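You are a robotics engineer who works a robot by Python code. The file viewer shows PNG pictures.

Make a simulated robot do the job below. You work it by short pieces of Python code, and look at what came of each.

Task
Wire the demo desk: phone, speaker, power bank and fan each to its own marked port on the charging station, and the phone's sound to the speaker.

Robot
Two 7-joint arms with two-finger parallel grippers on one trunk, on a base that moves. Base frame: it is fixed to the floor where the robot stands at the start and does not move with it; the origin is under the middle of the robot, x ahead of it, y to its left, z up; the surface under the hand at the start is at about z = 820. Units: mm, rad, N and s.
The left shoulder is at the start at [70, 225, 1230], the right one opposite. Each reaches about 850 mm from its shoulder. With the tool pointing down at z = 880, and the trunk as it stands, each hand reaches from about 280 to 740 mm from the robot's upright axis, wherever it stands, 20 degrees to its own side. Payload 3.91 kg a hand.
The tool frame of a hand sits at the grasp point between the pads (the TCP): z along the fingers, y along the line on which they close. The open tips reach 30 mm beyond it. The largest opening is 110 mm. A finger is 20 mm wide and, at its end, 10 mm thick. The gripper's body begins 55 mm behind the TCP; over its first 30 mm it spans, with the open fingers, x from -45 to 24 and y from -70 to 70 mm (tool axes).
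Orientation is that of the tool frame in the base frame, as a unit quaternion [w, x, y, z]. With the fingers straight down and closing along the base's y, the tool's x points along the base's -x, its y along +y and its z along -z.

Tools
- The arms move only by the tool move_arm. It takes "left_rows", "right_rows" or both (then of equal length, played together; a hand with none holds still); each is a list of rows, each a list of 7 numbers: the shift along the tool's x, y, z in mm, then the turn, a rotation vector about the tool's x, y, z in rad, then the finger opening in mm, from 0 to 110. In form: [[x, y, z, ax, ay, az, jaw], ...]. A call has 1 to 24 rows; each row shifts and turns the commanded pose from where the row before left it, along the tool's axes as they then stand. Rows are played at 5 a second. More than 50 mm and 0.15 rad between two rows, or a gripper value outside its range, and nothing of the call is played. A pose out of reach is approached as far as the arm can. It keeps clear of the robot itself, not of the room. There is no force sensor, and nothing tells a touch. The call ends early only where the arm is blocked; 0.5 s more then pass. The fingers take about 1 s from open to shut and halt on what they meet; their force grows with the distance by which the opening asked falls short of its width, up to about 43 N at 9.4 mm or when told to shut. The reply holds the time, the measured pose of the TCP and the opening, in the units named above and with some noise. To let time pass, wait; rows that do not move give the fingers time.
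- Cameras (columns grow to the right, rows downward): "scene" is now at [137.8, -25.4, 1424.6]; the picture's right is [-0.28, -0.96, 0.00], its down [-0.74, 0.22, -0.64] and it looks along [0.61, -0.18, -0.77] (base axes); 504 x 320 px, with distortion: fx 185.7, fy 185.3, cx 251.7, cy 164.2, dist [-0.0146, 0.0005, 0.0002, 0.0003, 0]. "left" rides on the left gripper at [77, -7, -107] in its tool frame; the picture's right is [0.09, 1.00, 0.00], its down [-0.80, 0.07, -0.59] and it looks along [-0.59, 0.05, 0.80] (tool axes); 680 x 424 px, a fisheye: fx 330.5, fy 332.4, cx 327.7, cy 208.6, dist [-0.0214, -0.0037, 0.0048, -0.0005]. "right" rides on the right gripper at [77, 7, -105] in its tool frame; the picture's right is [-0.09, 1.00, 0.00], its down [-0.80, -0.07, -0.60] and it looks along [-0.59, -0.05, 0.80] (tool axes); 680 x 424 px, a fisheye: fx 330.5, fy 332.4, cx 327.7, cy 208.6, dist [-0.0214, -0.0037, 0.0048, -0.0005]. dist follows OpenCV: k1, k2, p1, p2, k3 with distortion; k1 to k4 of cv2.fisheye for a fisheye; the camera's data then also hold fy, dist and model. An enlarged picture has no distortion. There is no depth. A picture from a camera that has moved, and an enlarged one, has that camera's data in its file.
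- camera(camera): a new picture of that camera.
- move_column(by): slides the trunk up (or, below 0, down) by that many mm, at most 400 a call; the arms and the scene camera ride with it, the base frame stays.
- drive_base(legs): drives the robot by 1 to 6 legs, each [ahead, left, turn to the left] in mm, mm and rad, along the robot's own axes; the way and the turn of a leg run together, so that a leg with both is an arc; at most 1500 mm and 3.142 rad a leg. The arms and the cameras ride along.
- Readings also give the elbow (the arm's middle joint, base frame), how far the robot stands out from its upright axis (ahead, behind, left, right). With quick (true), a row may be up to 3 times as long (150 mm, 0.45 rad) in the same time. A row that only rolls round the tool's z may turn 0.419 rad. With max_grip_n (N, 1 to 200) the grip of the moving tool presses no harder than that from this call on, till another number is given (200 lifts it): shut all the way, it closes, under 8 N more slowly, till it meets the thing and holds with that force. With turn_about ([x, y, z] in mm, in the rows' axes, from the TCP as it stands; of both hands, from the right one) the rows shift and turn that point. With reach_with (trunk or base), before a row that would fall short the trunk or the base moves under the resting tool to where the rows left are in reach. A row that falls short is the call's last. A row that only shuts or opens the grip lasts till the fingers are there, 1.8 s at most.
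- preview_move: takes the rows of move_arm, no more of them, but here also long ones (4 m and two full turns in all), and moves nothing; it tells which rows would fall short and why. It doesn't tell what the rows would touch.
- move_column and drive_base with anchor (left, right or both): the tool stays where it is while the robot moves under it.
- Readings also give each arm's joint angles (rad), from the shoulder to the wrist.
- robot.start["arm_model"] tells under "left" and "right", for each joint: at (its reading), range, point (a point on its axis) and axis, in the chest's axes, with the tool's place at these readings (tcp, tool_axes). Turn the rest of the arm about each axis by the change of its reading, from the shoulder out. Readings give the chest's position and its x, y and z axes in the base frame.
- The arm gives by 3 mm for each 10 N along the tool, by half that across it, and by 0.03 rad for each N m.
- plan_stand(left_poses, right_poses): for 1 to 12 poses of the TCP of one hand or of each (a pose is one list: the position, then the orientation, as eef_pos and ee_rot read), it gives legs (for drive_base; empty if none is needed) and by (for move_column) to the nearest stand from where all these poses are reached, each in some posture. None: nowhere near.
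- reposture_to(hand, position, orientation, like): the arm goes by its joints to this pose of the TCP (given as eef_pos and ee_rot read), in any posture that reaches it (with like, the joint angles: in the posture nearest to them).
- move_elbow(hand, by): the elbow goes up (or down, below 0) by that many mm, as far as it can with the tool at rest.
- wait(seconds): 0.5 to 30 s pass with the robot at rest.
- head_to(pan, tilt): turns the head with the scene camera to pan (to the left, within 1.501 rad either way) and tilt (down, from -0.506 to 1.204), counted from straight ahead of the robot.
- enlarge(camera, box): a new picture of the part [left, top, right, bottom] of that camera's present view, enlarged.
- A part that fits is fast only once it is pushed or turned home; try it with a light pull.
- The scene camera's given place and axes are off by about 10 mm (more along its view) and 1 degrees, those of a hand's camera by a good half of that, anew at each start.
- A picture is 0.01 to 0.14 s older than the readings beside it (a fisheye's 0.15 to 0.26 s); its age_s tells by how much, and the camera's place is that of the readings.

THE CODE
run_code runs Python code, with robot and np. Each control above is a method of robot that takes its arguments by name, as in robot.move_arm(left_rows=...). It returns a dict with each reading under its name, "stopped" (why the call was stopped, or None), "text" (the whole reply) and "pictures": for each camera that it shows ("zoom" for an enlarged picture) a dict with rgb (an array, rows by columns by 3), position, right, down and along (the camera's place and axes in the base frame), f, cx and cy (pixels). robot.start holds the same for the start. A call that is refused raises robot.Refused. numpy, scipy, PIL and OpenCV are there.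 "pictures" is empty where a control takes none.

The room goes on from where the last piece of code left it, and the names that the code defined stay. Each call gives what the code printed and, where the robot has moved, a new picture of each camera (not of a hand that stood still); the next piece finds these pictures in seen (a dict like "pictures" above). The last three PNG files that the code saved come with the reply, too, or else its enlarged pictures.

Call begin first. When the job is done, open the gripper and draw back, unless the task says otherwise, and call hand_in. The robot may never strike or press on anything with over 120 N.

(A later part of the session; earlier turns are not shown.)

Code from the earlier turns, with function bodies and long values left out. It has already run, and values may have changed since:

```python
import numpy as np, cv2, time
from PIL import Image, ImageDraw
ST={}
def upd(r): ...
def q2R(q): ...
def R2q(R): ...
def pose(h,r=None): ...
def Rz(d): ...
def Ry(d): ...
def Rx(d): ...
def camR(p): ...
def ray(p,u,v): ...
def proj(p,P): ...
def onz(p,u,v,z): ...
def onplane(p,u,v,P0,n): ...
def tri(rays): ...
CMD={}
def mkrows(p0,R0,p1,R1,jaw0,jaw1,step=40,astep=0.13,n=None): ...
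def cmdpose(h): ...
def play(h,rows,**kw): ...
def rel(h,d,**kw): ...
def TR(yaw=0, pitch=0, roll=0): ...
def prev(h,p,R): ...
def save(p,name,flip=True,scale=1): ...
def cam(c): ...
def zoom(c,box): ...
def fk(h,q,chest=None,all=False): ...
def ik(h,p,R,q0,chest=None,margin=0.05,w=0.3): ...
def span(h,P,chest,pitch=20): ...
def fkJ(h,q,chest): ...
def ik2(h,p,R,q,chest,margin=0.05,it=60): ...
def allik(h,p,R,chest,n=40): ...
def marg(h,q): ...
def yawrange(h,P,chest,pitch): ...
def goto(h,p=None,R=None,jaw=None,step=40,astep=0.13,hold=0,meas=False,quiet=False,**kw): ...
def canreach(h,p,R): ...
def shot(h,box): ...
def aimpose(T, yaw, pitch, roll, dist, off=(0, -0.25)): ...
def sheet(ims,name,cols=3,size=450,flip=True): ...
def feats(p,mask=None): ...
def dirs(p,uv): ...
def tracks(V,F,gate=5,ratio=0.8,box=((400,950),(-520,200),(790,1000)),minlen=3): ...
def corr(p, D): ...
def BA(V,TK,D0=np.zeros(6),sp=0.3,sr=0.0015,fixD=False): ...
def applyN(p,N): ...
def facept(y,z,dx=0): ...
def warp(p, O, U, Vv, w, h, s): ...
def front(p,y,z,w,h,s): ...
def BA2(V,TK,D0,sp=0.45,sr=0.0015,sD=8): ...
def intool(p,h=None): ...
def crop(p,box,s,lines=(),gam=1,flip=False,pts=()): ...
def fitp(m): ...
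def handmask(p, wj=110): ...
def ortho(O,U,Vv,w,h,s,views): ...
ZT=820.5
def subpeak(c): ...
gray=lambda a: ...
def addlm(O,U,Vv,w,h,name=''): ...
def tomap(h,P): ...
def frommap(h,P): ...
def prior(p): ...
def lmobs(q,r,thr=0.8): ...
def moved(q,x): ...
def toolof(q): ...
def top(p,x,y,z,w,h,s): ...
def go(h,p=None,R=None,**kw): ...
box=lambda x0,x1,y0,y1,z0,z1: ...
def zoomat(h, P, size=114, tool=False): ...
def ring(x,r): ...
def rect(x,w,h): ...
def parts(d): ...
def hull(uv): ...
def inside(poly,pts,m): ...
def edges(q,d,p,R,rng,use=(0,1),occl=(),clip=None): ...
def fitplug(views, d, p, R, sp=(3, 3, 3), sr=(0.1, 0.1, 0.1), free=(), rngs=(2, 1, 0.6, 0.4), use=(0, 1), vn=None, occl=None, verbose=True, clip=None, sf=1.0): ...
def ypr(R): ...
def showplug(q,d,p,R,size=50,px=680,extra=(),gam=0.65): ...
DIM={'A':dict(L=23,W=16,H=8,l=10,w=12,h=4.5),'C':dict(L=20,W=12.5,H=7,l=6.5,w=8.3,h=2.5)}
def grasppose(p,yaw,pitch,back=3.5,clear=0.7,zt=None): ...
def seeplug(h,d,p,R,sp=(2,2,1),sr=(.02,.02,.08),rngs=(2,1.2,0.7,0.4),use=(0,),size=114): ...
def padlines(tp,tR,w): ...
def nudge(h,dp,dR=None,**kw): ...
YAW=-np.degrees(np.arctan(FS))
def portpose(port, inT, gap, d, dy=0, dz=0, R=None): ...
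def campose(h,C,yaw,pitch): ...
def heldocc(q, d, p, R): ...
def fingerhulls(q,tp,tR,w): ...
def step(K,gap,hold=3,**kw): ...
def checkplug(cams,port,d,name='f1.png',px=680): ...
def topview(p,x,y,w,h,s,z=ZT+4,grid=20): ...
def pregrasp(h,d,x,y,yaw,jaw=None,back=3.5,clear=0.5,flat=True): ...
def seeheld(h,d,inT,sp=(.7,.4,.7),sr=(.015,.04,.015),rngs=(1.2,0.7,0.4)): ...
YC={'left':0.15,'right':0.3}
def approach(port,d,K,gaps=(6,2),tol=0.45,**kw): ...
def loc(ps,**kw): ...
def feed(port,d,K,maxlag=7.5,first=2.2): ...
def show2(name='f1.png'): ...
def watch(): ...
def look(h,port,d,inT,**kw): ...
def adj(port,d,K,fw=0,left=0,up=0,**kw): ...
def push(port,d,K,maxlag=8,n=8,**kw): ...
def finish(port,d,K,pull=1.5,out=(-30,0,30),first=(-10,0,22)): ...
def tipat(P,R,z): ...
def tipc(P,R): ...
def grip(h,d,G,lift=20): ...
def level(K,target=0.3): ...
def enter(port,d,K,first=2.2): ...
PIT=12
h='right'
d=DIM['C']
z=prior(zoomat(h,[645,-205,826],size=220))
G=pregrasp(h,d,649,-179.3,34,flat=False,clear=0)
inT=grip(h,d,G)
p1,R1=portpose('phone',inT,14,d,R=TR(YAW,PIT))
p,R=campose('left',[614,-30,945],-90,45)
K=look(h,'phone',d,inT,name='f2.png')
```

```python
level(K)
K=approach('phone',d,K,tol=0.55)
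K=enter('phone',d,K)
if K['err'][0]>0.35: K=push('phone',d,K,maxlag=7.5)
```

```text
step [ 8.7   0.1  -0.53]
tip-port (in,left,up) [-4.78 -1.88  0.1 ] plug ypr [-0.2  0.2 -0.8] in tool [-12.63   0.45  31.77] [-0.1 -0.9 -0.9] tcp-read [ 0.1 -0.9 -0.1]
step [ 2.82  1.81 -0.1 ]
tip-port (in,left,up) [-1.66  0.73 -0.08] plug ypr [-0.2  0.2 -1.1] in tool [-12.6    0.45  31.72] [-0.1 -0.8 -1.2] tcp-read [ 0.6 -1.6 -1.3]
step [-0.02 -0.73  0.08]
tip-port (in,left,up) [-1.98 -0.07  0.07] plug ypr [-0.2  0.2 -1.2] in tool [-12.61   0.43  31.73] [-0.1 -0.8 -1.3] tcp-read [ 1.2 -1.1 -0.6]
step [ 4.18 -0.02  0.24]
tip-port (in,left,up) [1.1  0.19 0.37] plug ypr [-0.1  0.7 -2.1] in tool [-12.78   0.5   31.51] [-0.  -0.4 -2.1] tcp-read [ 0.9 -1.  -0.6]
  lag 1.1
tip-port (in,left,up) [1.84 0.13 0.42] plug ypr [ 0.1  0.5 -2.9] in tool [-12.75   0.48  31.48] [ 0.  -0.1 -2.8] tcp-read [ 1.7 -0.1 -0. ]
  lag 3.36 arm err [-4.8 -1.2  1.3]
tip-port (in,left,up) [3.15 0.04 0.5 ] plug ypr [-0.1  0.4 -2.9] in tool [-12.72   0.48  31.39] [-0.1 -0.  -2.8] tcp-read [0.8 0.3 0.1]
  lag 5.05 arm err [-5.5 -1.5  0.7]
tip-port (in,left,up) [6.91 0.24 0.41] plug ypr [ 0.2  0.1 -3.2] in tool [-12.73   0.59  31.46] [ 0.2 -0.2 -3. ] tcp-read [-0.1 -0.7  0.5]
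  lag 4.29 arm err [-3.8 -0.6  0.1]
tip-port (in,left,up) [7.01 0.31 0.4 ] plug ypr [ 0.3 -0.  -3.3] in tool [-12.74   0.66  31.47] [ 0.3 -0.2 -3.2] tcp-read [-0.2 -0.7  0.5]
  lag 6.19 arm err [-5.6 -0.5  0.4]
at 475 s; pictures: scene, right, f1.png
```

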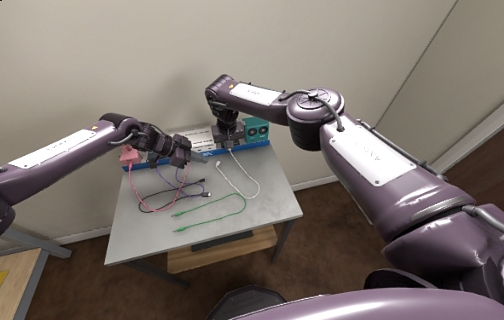

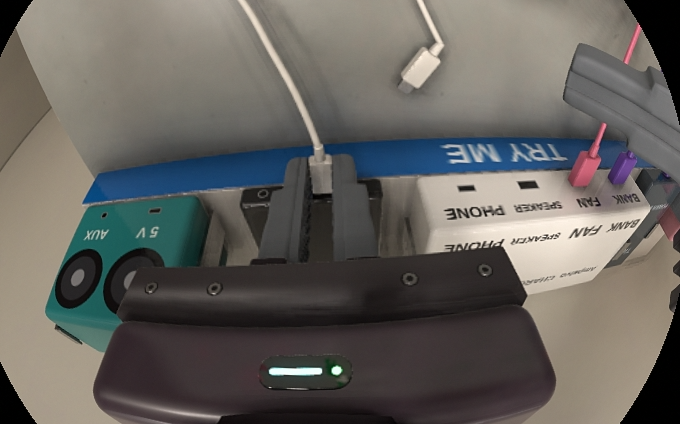

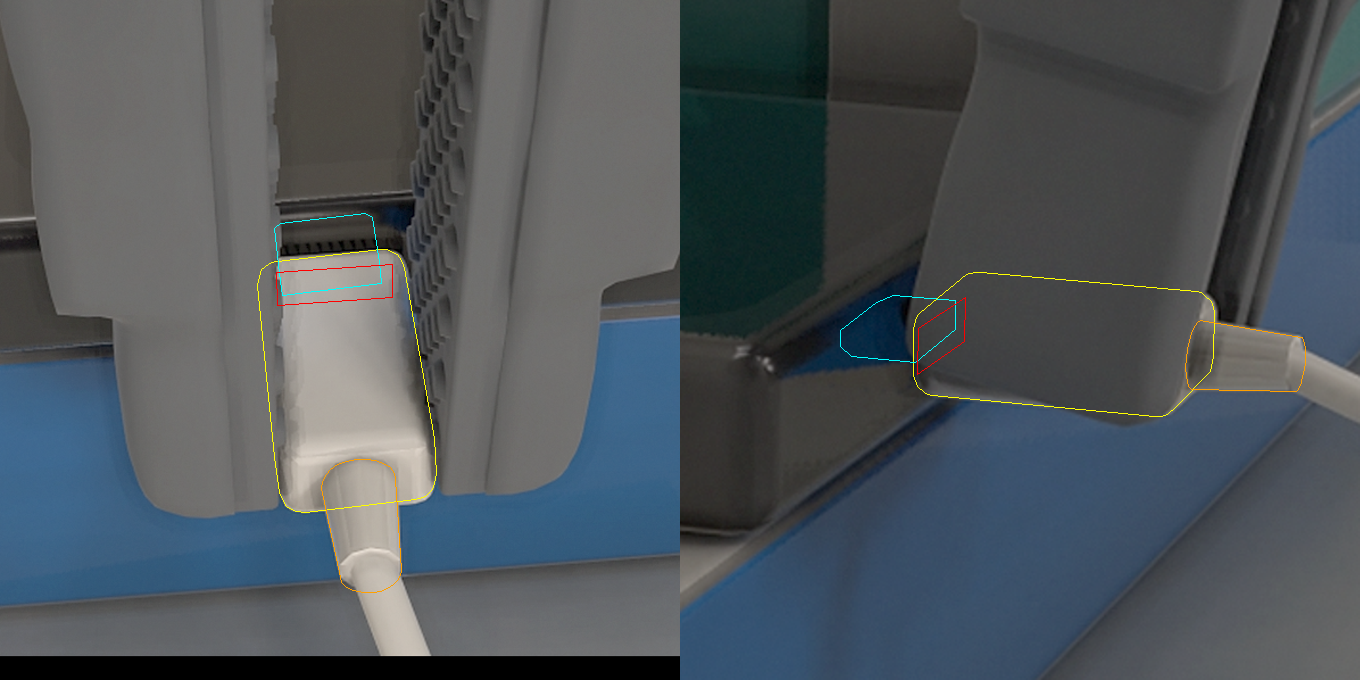

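```python
vs=finish('phone',d,K)
```

```text
right at [ 692.2 -287.2  890.6] err [ 1.608 -0.886  1.069] rot err [ 0.14 -0.32  0.03] w 10.6 t 476.3
tip-port (in,left,up) [6.99 0.28 0.51] plug ypr [ 0.3  1.1 -3.2] in tool [-12.73   0.63  31.46] [ 0.2 -0.1 -3.3] tcp-read [-0.2 -0.6  0.5]
came out by 0.01
right at [ 653.2 -290.2  944. ] err [ 0.608 -3.841  2.469] rot err [ 0.04  0.03 -0.1 ] w 22.7 t 481.1
phone body front to face (in,left,up) [ 0.21 -0.07  0.36] ypr [-0.1  0.6 -2.7]
at 481 s; pictures: scene, right, f1.png
```

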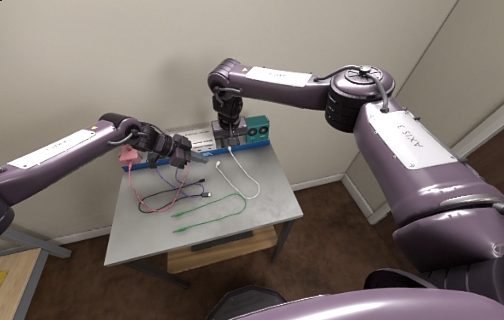

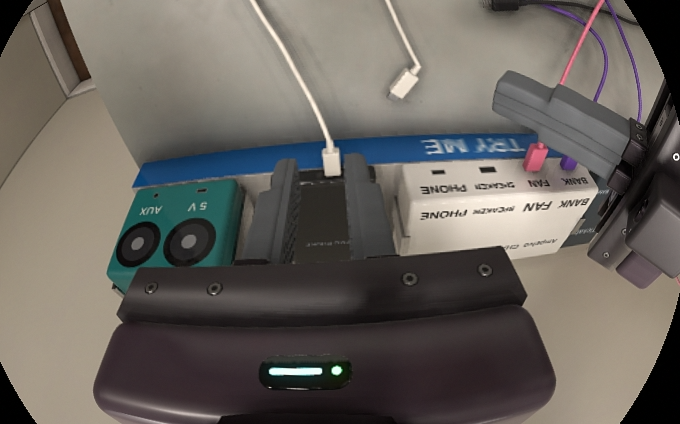

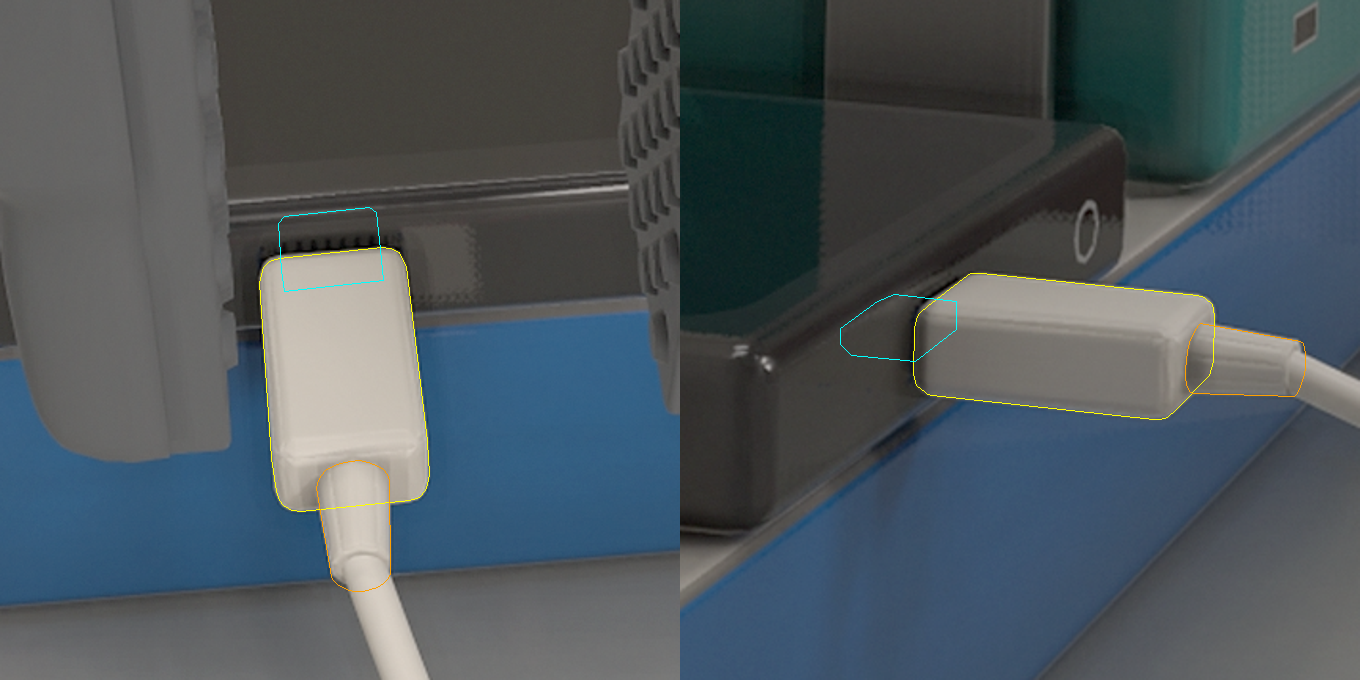

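```python
go('right',[600,-340,1010],TR(40,30),jaw=0,quiet=True)
go('left',[600,-100,990],TR(-50,25),quiet=True)
r=upd(robot.drive_base(legs=[[0,-120,0]])); print(r['robot x, y, heading'],r['stopped']); CMD.clear()
h='left'
go(h,[640,-215,910],TR(-35,PIT),jaw=30,hold=2); print(ST['left_joint angles'])
z=prior(zoomat(h,[660,-230,826],size=200)); Image.fromarray(topview(z,655,-230,80,80,8,z=ZT+7.6,grid=10)).save('f1.png')
```

```text
[12.5, -324.1, -0.001] None
left at [ 637.4 -213.4  910.8] err [-2.6  1.6  0.8] rot err [ 0.05 -0.06 -0.11] w 30.3 t 487.5
[1.492, 0.387, -1.649, 1.127, -1.23, -0.049, 1.691]
at 488 s; pictures: scene, right, left, f1.png
```

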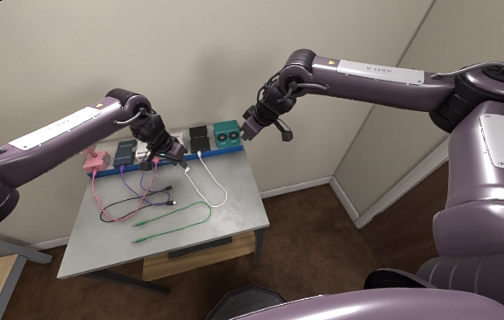

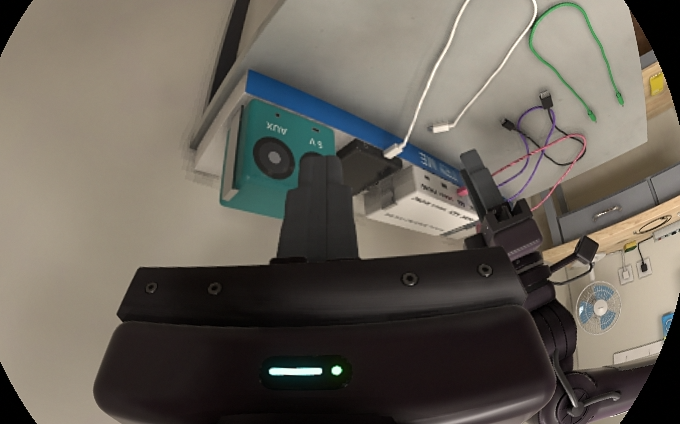

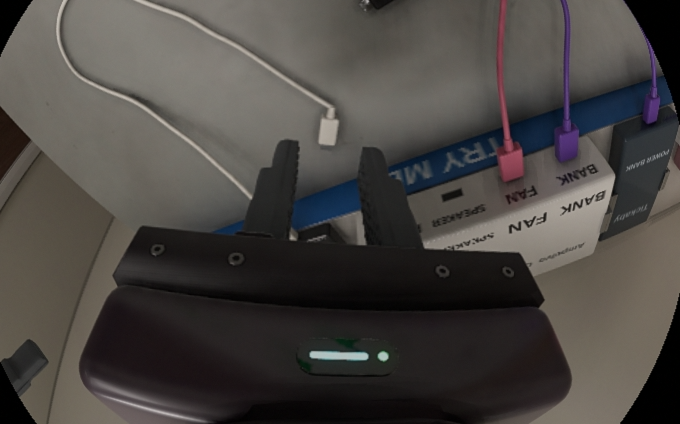

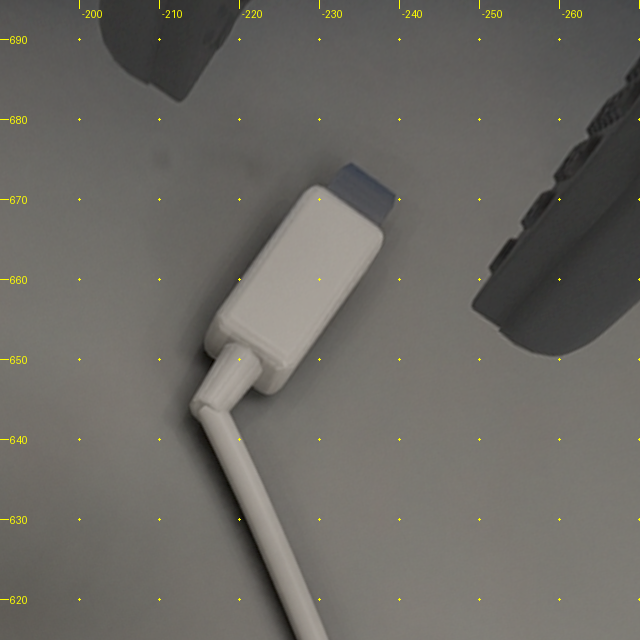

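```python
G=pregrasp(h,d,669.5,-234.5,-34,flat=False,clear=0,jaw=23)
assert abs(ypr(G['R'])[1])<3 and abs(ypr(G['R'])[2])<5 and np.linalg.norm(G['dp'][:2])<4
inT=grip(h,d,G)
p1,R1=portpose('sPHONE',inT,14,d,R=TR(YAW,PIT)); print(p1)
go(h,p1+[-15,-8,0],TR(-15,PIT),step=12,astep=0.1,quiet=True)
go(h,p1,R1,step=12,hold=2); print(ST['left_joint angles'])
p,R=campose('right',[612,-465,950],90,45)
go('right',p+[-20,-30,50],R,quiet=True); go('right',p,R,hold=3)
K=look(h,'sPHONE',d,inT,name='f2.png'); print([v['nlm'] for v in K['views']])
```

```text
fit [ 669.68 -234.25  824.6 ] ypr [-35.9   1.    0.4] moved [ 0.01  0.31 -0.2 ] sd [0.46 0.04 0.54] [0.8 0.9 0.2] n [136] {} 
left at [ 653.  -222.2  870.3] err [-0.865  0.619  4.079] rot err [ 0.07 -0.21  0.03] w 22.9 t 488.8
fit [ 670.6  -235.7   824.57] ypr [-36.    0.8   0.2] moved [ 1.59 -0.64 -0.05] sd [0.38 0.04 0.4 ] [0.7 0.7 0.1] n [133] {} 
left at [ 655.2 -224.3  854.8] err [-0.459  0.968  0.334] rot err [ 0.08 -0.3   0.06] w 22.9 t 489.8
fit [ 667.96 -235.65  824.6 ] ypr [-36.    1.1  -0.1] moved [-2.17 -1.51  0.06] sd [0.35 0.04 0.34] [0.7 0.6 0.1] n [130] {} 
to go [-0.53  0.51 -2.26] [ 0.1  0.2 -0.1]
left at [ 655.7 -222.8  852.7] err [0.566 1.954 0.498] rot err [ 0.08 -0.3   0.06] w 22.9 t 490.6
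fit [ 669.71 -234.71  825.21] ypr [-35.9   1.    0. ] moved [0.88 1.79 0.6 ] sd [0.35 0.04 0.34] [0.7 0.6 0.1] n [130] {} 
to go [-0.91 -0.01  0.06]
left at [ 655.7 -222.8  852.6] err [1.474 1.969 0.339] rot err [ 0.08 -0.3   0.06] w 22.9 t 491.2
fit [ 669.77 -234.74  825.26] ypr [-36.    0.9   0.1] moved [0.07 0.01 0.04] sd [0.36 0.04 0.34] [0.7 0.6 0.1] n [131] {} 
in tool [-12.712   0.15   30.87 ]
left at [ 654.6 -222.9  852.9] err [0.374 1.869 0.639] rot err [ 0.08 -0.3   0.06] w 10.8 t 493.2
left at [ 653.  -222.7  871.2] err [-1.226  2.069 -1.061] rot err [ 0.08 -0.3   0.06] w 10.8 t 494.1
held [-12.34   0.04  30.47] ypr rel [ 0.4 -0.8  0.1]
[ 673.983 -208.08   896.705]
left at [ 674.6 -205.4  898.1] err [0.617 2.68  1.395] rot err [-0.1 -0.4  0. ] w 10.8 t 496.2
[1.452, 0.246, -1.581, 0.862, -1.279, -0.183, 2.142]
right at [ 623.3 -317.5  927.5] err [0.749 3.192 0.393] rot err [0.3  0.22 0.09] w 0.1 t 500.6
tip-port (in,left,up) [-12.27   2.52   0.82] plug ypr [0.2 1.2 0.3] in tool [-13.07   0.09  31.17] [0.2 0.8 0.4] tcp-read [-0.1 -0.2  0.1]
[15, 25]
at 501 s; pictures: scene, right, left, f1.png, f2.png
```

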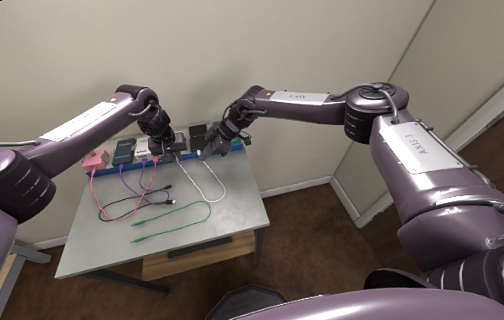

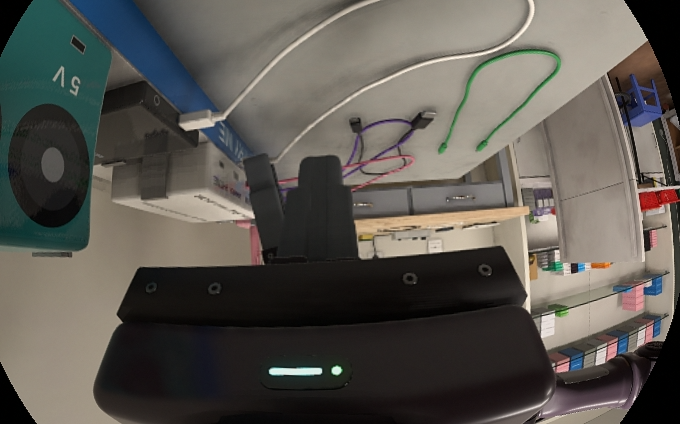

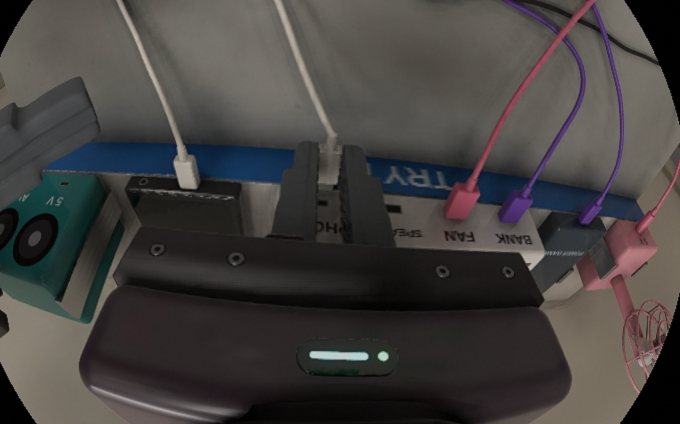

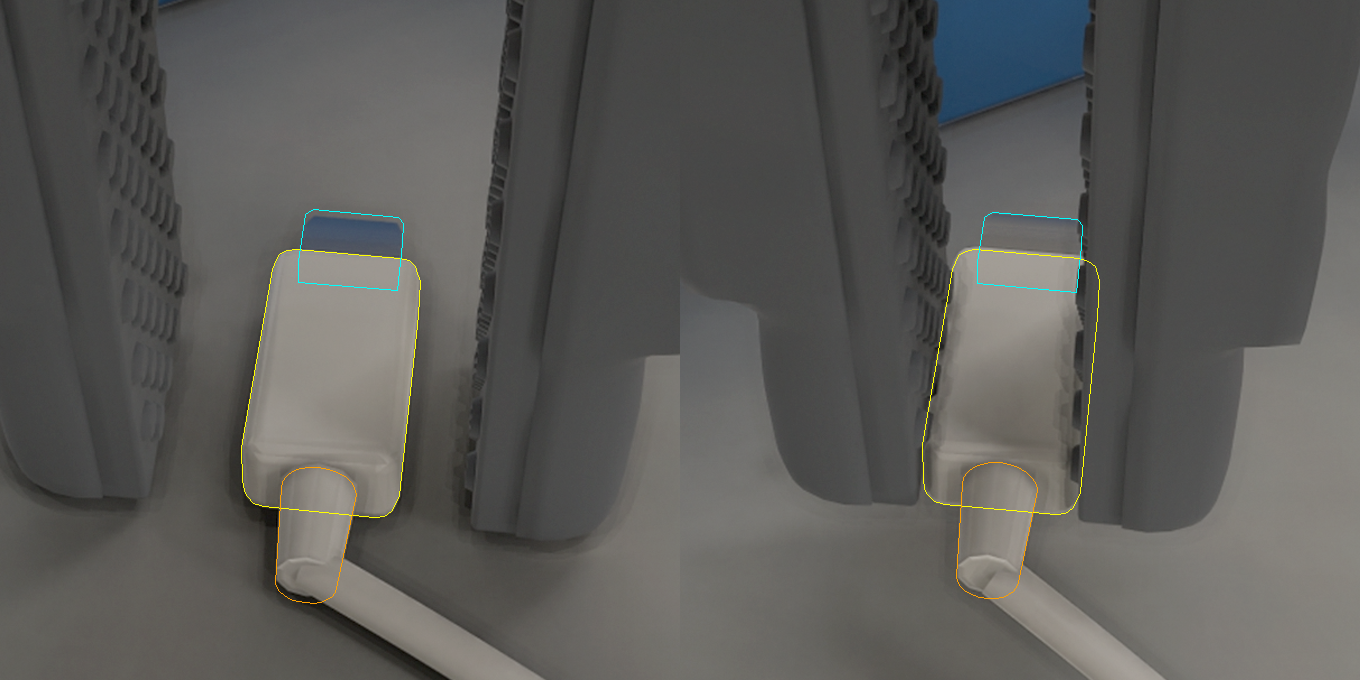

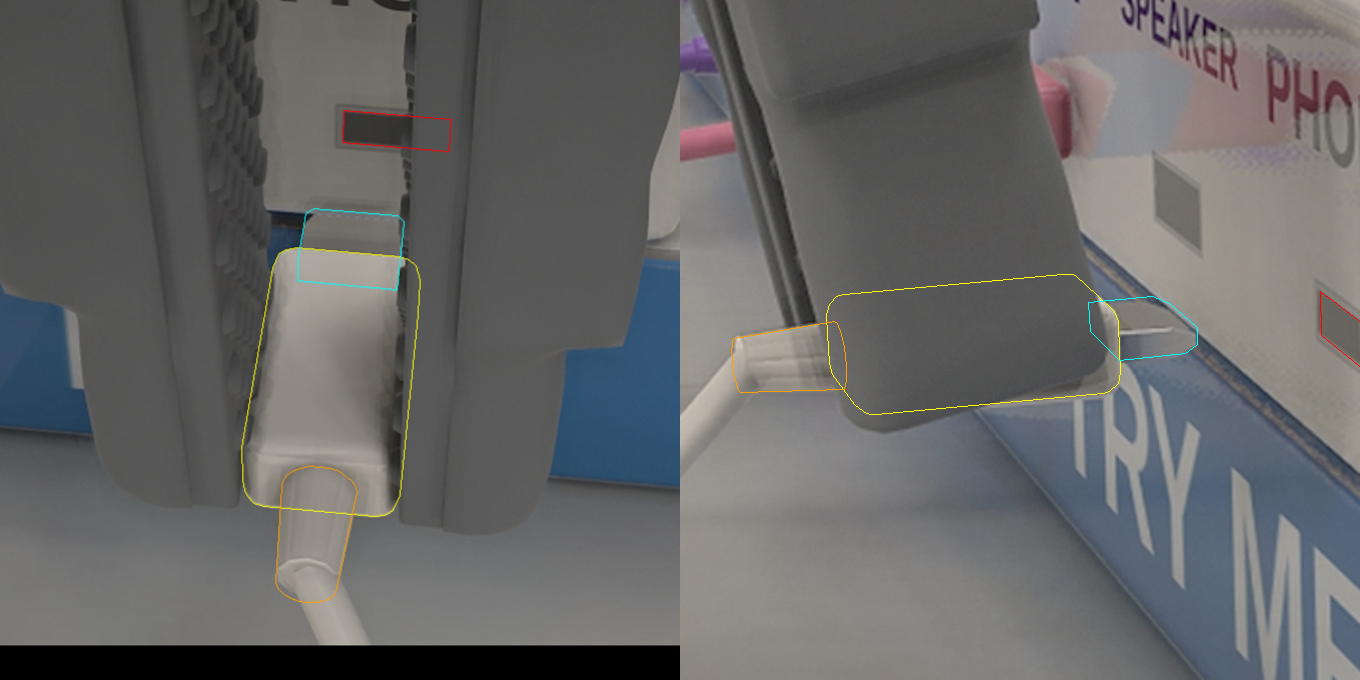

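```python
level(K); K=approach('sPHONE',d,K,tol=0.55); print(K['err'])
```

```text
step [ 6.22 -2.66 -0.82]
tip-port (in,left,up) [-5.69 -0.05  0.12] plug ypr [ 0.2 -0.9  0.3] in tool [-13.03   0.12  31.64] [ 0.3 -0.1  0.6] tcp-read [1.  0.3 1.8]
step [ 3.69 -0.03 -0.12]
tip-port (in,left,up) [-2.51 -1.49  0.64] plug ypr [ 0.2 -0.8  0.3] in tool [-12.98   0.12  31.55] [ 0.3 -0.   0.6] tcp-read [-0.   1.   1.3]
step [ 0.55  1.48 -0.64]
tip-port (in,left,up) [-2.37  1.04 -1.05] plug ypr [ 0.3 -0.9  0.4] in tool [-13.01   0.14  31.57] [ 0.3 -0.1  0.7] tcp-read [ 0.2 -0.5  1.1]
step [ 0.35 -1.05  1.05]
tip-port (in,left,up) [-2.22 -0.81 -0.03] plug ypr [ 0.3 -0.9  0.4] in tool [-12.97   0.12  31.52] [ 0.3 -0.1  0.7] tcp-read [-0.1 -0.3 -0. ]
step [0.24 0.81 0.03]
tip-port (in,left,up) [-1.86 -0.34 -0.  ] plug ypr [ 0.2 -0.9  0.4] in tool [-12.98   0.13  31.56] [ 0.3 -0.1  0.8] tcp-read [ 0.2  0.1 -0.1]
[-1.865 -0.338 -0.001]
at 507 s; pictures: scene, left, f1.png
```

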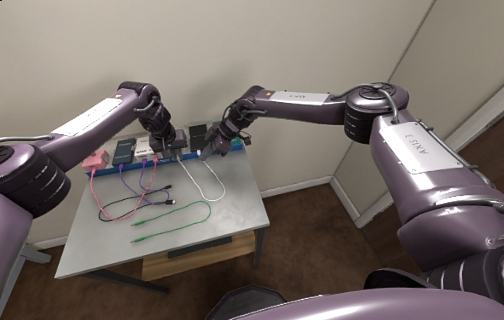

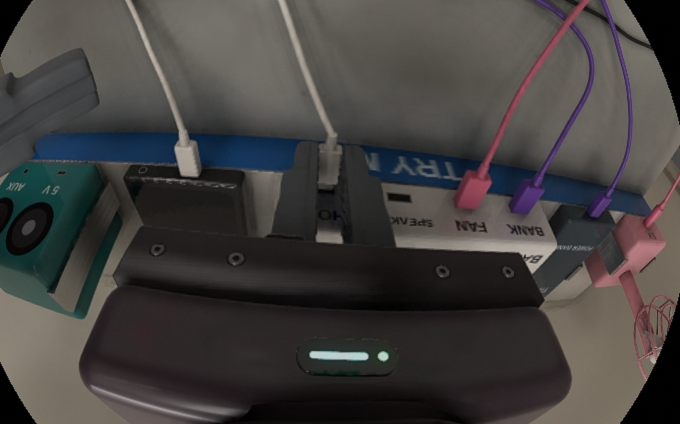

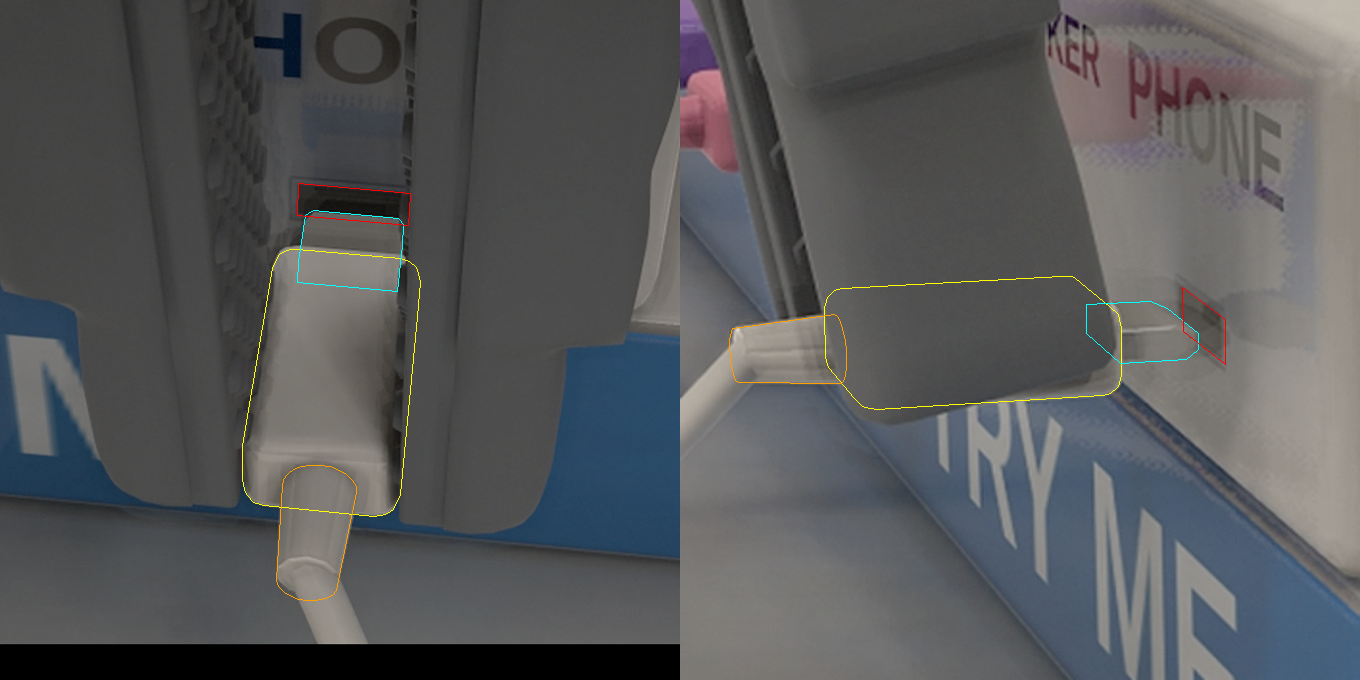

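```python
K=enter('sPHONE',d,K); print(K['err'])
if K['err'][0]>0.35: K=push('sPHONE',d,K,maxlag=7.5)
print(K['err'], d)
```

```text
step [4.07 0.25 0.32]
tip-port (in,left,up) [1.03 0.38 0.39] plug ypr [ 0.1 -0.7  1.1] in tool [-13.21   0.12  31.41] [0.2 0.3 1.4] tcp-read [-0.3  0.3  0.1]
  lag 1.17
[1.03  0.375 0.391]
tip-port (in,left,up) [2.06 0.28 1.07] plug ypr [-0.1  0.1  1.4] in tool [-12.89   0.04  30.83] [0.1 1.5 1.6] tcp-read [ 0.7 -0.6 -0.6]
  lag 3.14 arm err [-3.1  2.1  1.7]
tip-port (in,left,up) [3.26 0.24 0.88] plug ypr [ 0.1 -0.4  1. ] in tool [-13.05   0.09  31.01] [0.2 1.4 1.2] tcp-read [-0.9  0.5  0.5]
  lag 4.94 arm err [-3.3  0.8  0.3]
tip-port (in,left,up) [6.72 0.23 0.59] plug ypr [ 0.1 -0.6  0.8] in tool [-13.06   0.12  31.19] [0.2 1.2 1. ] tcp-read [-0.1  0.2  1.1]
  lag 4.48 arm err [-3.7  1.1 -0.7]
tip-port (in,left,up) [6.75 0.25 0.62] plug ypr [ 0.1 -0.9  0.6] in tool [-13.04   0.13  31.14] [0.3 1.2 0.9] tcp-read [-0.2  0.2  1.1]
  lag 6.45 arm err [-5.4  1.1 -0.4]
[6.753 0.252 0.618] {'L': 22, 'W': 12, 'H': 7.6, 'r': 1.8, 'l': 6.6, 'w': 8.25, 'h': 2.5, 'c': 0.55, 'cl': 1.2, 'rl': 8.4}
at 512 s; pictures: scene, left, f1.png
```

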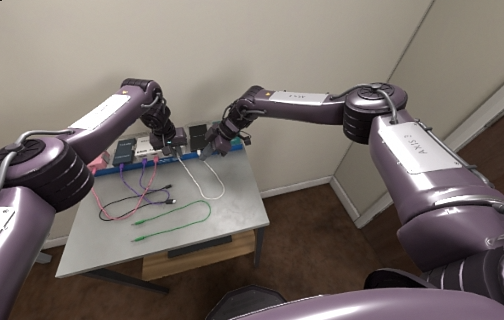

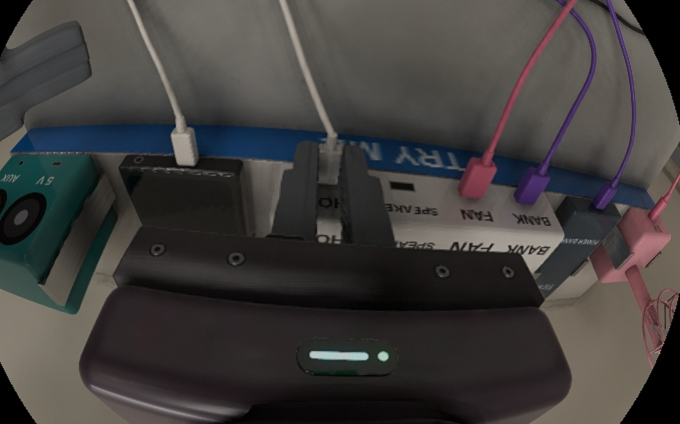

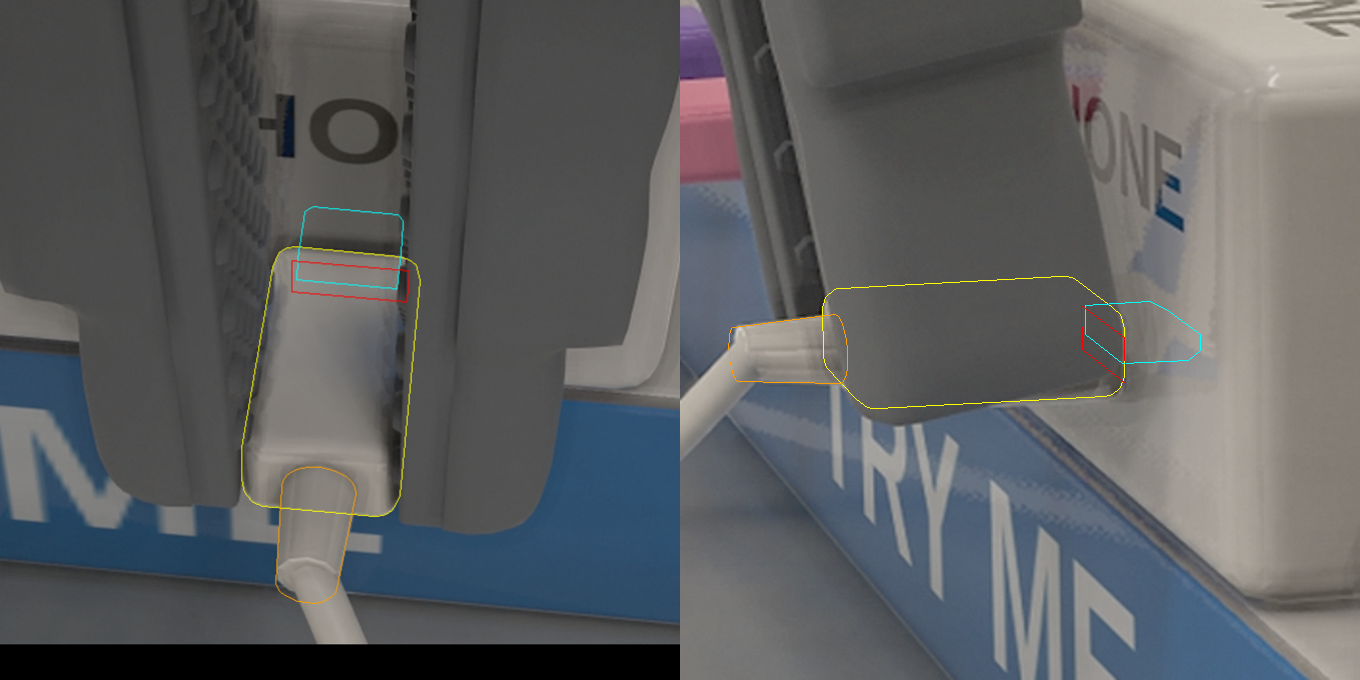

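```python
finish('sPHONE',d,K)
import inspect
print(DIM)
```

```text
left at [ 694.3 -208.4  896.9] err [1.731 0.963 0.214] rot err [-0.33 -0.23 -0.13] w 10.8 t 514.2
tip-port (in,left,up) [6.66 0.29 0.79] plug ypr [0.2 0.3 0.4] in tool [-12.97   0.16  31.06] [0.3 1.1 0.8] tcp-read [-0.   0.3  1.2]
came out by 0.09
left at [ 652.9 -208.   949.4] err [-1.669  1.407  0.714] rot err [-0.32 -0.   -0.13] w 22.7 t 518.8
sPHONE body front to face (in,left,up) [0.2  0.25 0.47] ypr [0.1 0.  1.6]
{'A': {'L': 23.9, 'W': 15.5, 'H': 8.3, 'r': 1.8, 'l': 8.8, 'w': 12, 'h': 4.5, 'c': 0.7, 'cl': 1.5, 'rl': 8.4}, 'C': {'L': 22, 'W': 12, 'H': 7.6, 'r': 1.8, 'l': 6.6, 'w': 8.25, 'h': 2.5, 'c': 0.55, 'cl': 1.2, 'rl': 8.4}, 'B': {'round': True, 'L': 23.8, 'W': 9.6, 'H': 9.6, 'r': 0.3, 'l': 9, 'w': 5.5, 'h': 5.5, 'c': 1.0, 'cl': 1.7, 'rl': 8.4, 'r0': 3.0, 'r1': 2.25}}
at 519 s; pictures: scene, left, f1.png
```

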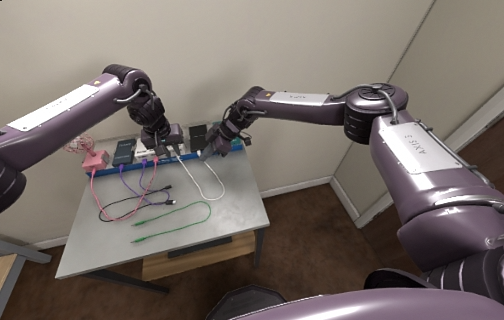

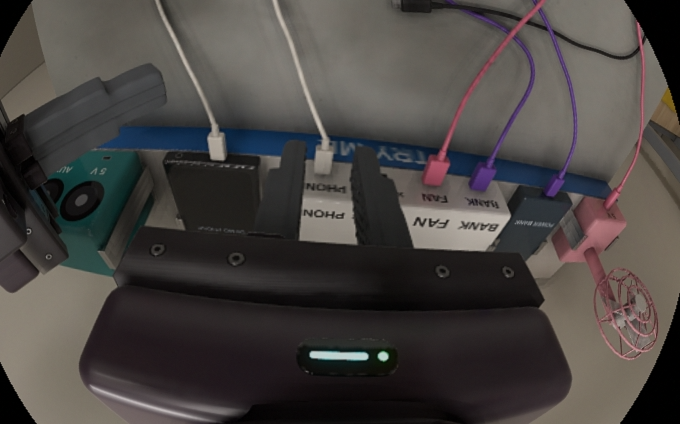

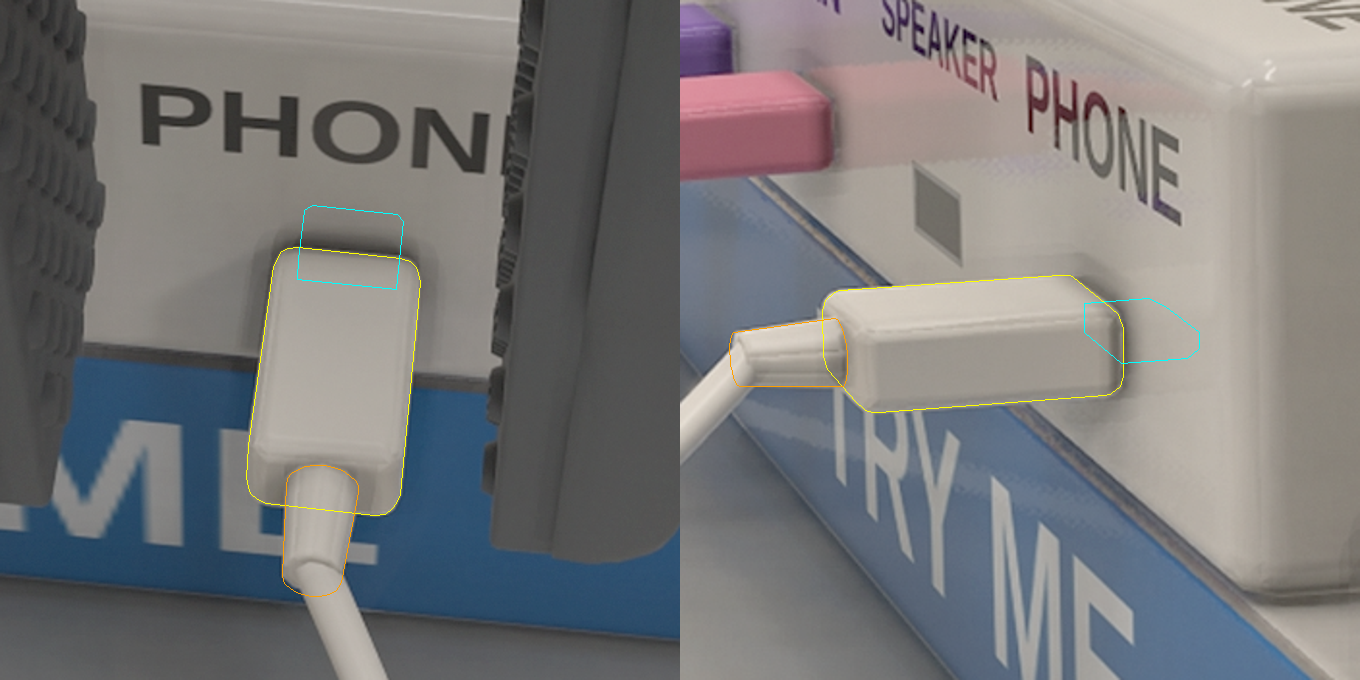

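```python
print(pose('left'),pose('right'))
```

```text
(array([ 652.9, -208. ,  949.4]), array([[-0.981,  0.025,  0.193],
       [ 0.023,  1.   , -0.01 ],
       [-0.193, -0.006, -0.981]])) (array([ 623.2, -319.4,  927.2]), array([[-0.002, -1.   , -0.005],
       [-0.704, -0.002,  0.71 ],
       [-0.71 ,  0.005, -0.704]]))
at 519 s; pictures: none, as the robot has not moved
```

```python
go('left',[570,-100,1010],TR(0,0),jaw=40,hold=2)
p=prior(cam('left'))
Image.fromarray(topview(p,560,-100,480,320,2.8)).save('f1.png')
```

```text
left at [ 568.9  -98.3 1011. ] err [-1.1  1.7  1. ] rot err [-0.23  0.   -0.11] w 39.5 t 520.9
at 521 s; pictures: scene, left, f1.png
```

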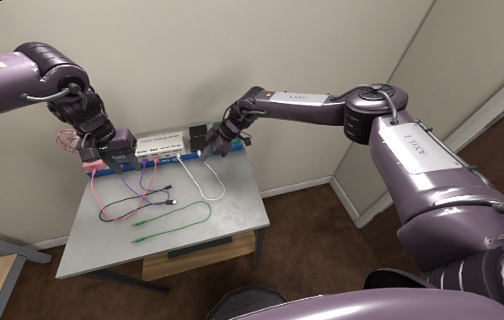

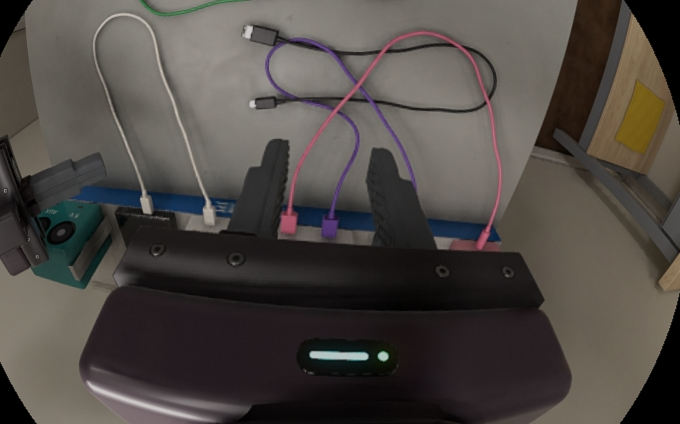

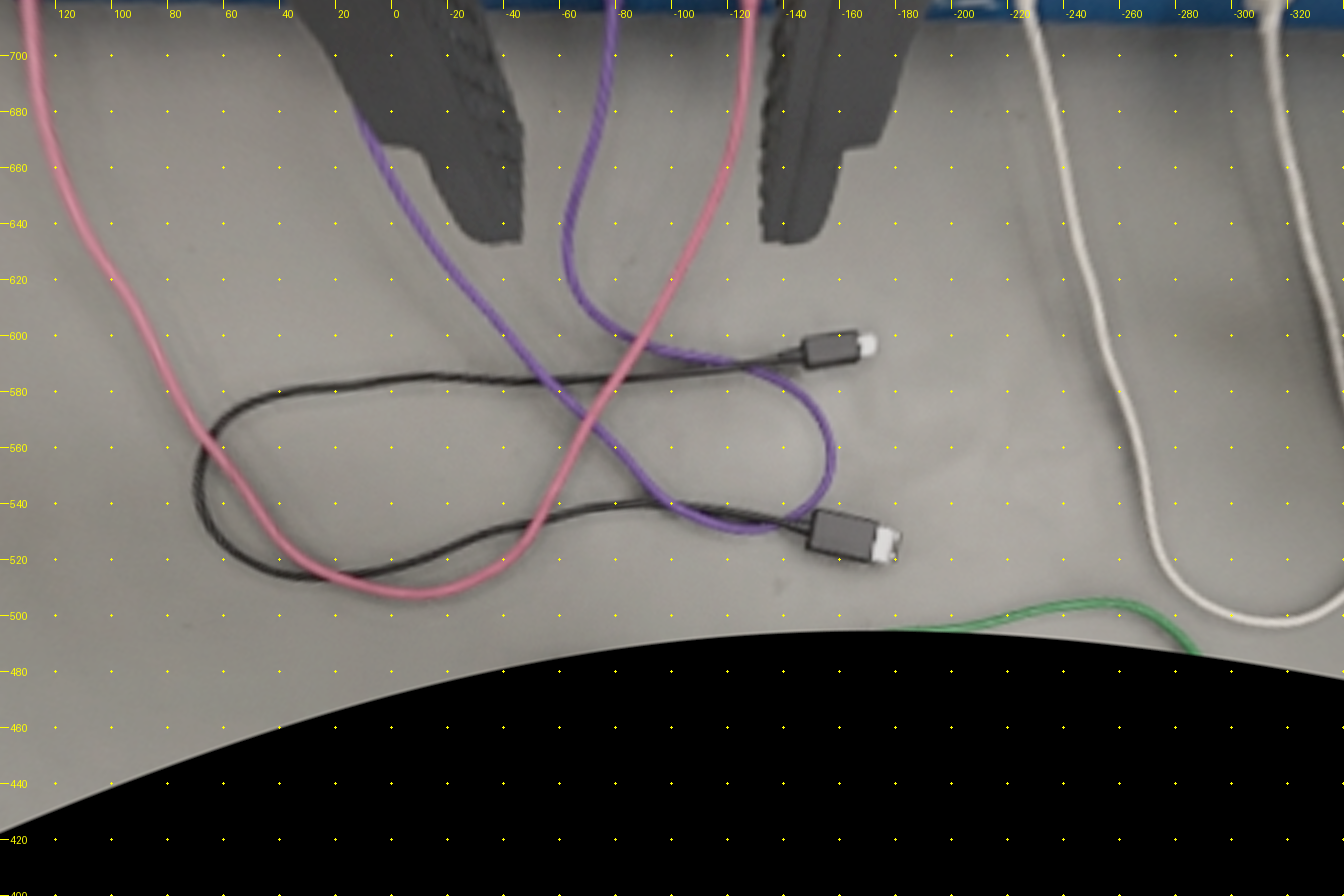

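```python
go('right',[560,-360,1010],TR(90,45),hold=1)
r=robot.drive_base(legs=[[0,-136,0]]); upd(r); CMD.clear(); print(r['text'][:600])
h='left'; PIT=12
go(h,[585,-165,1000],TR(-81,PIT),jaw=30,hold=1)
go(h,[592,-156,915],TR(-81,PIT),jaw=30,hold=2)
DIM['M']={'L':20,'W':10.5,'H':7,'r':1.8,'l':5.5,'w':6.9,'h':1.8,'c':0.5,'cl':1.0,'rl':8.4}
d=DIM['M']
q,pp,RR,tp,tR=seeplug(h,d,[595.5,-165.5,824],Rz(-81),rngs=(2.5,1.5,0.8,0.4),use=(0,2))
Image.fromarray(showplug(q,d,pp,RR,size=50,px=900)).save('f1.png')
```

```text
right at [ 563.3 -360.2 1010.3] err [ 3.3 -0.2  0.3] rot err [0.23 0.3  0.12] w 0.1 t 522.2
t: 524.0
left_eef_pos: [568.1, -240.5, 1010.9]
left_ee_rot: [0.0, 0.002, 1.0, -0.001]
left_width: 39.5
left_joint angles: [1.977, 0.607, -2.054, 1.459, -1.361, 0.354, 2.375]
left_elbow: [321.9, -81.1, 1321.5]
right_eef_pos: [562.4, -501.7, 1010.8]
right_ee_rot: [-0.27, 0.654, -0.653, -0.271]
right_width: 0.1
right_joint angles: [1.665, 0.705, -1.782, 1.573, -0.745, 0.531, 1.073]
right_elbow: [323.0, -866.1, 1244.6]
trunk travel left (down, up): [-724.0, 216.0]
robot x, y, heading: [9.9, -462.1, 0.002]
stands out: [608.0, 265.0, 460.0, 480.0]
chest position: [19.4, -464.0, 1228.8]
chest axes: [
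left at [ 585.9 -162.9 1000.3] err [0.9 2.1 0.3] rot err [-0.05 -0.04 -0.02] w 29.5 t 526.8
left at [ 593.2 -153.2  918.2] err [1.2 2.8 3.2] rot err [0.02 0.06 0.13] w 29.5 t 527.9
fit [ 593.22 -165.82  826.09] ypr [-80.7  -0.5  -1.6] moved [-0.04 -2.3   2.09] sd [0.41 0.06 0.66] [0.8 1.1 0.2] n [111] {}
at 528 s; pictures: scene, right, left, f1.png
```

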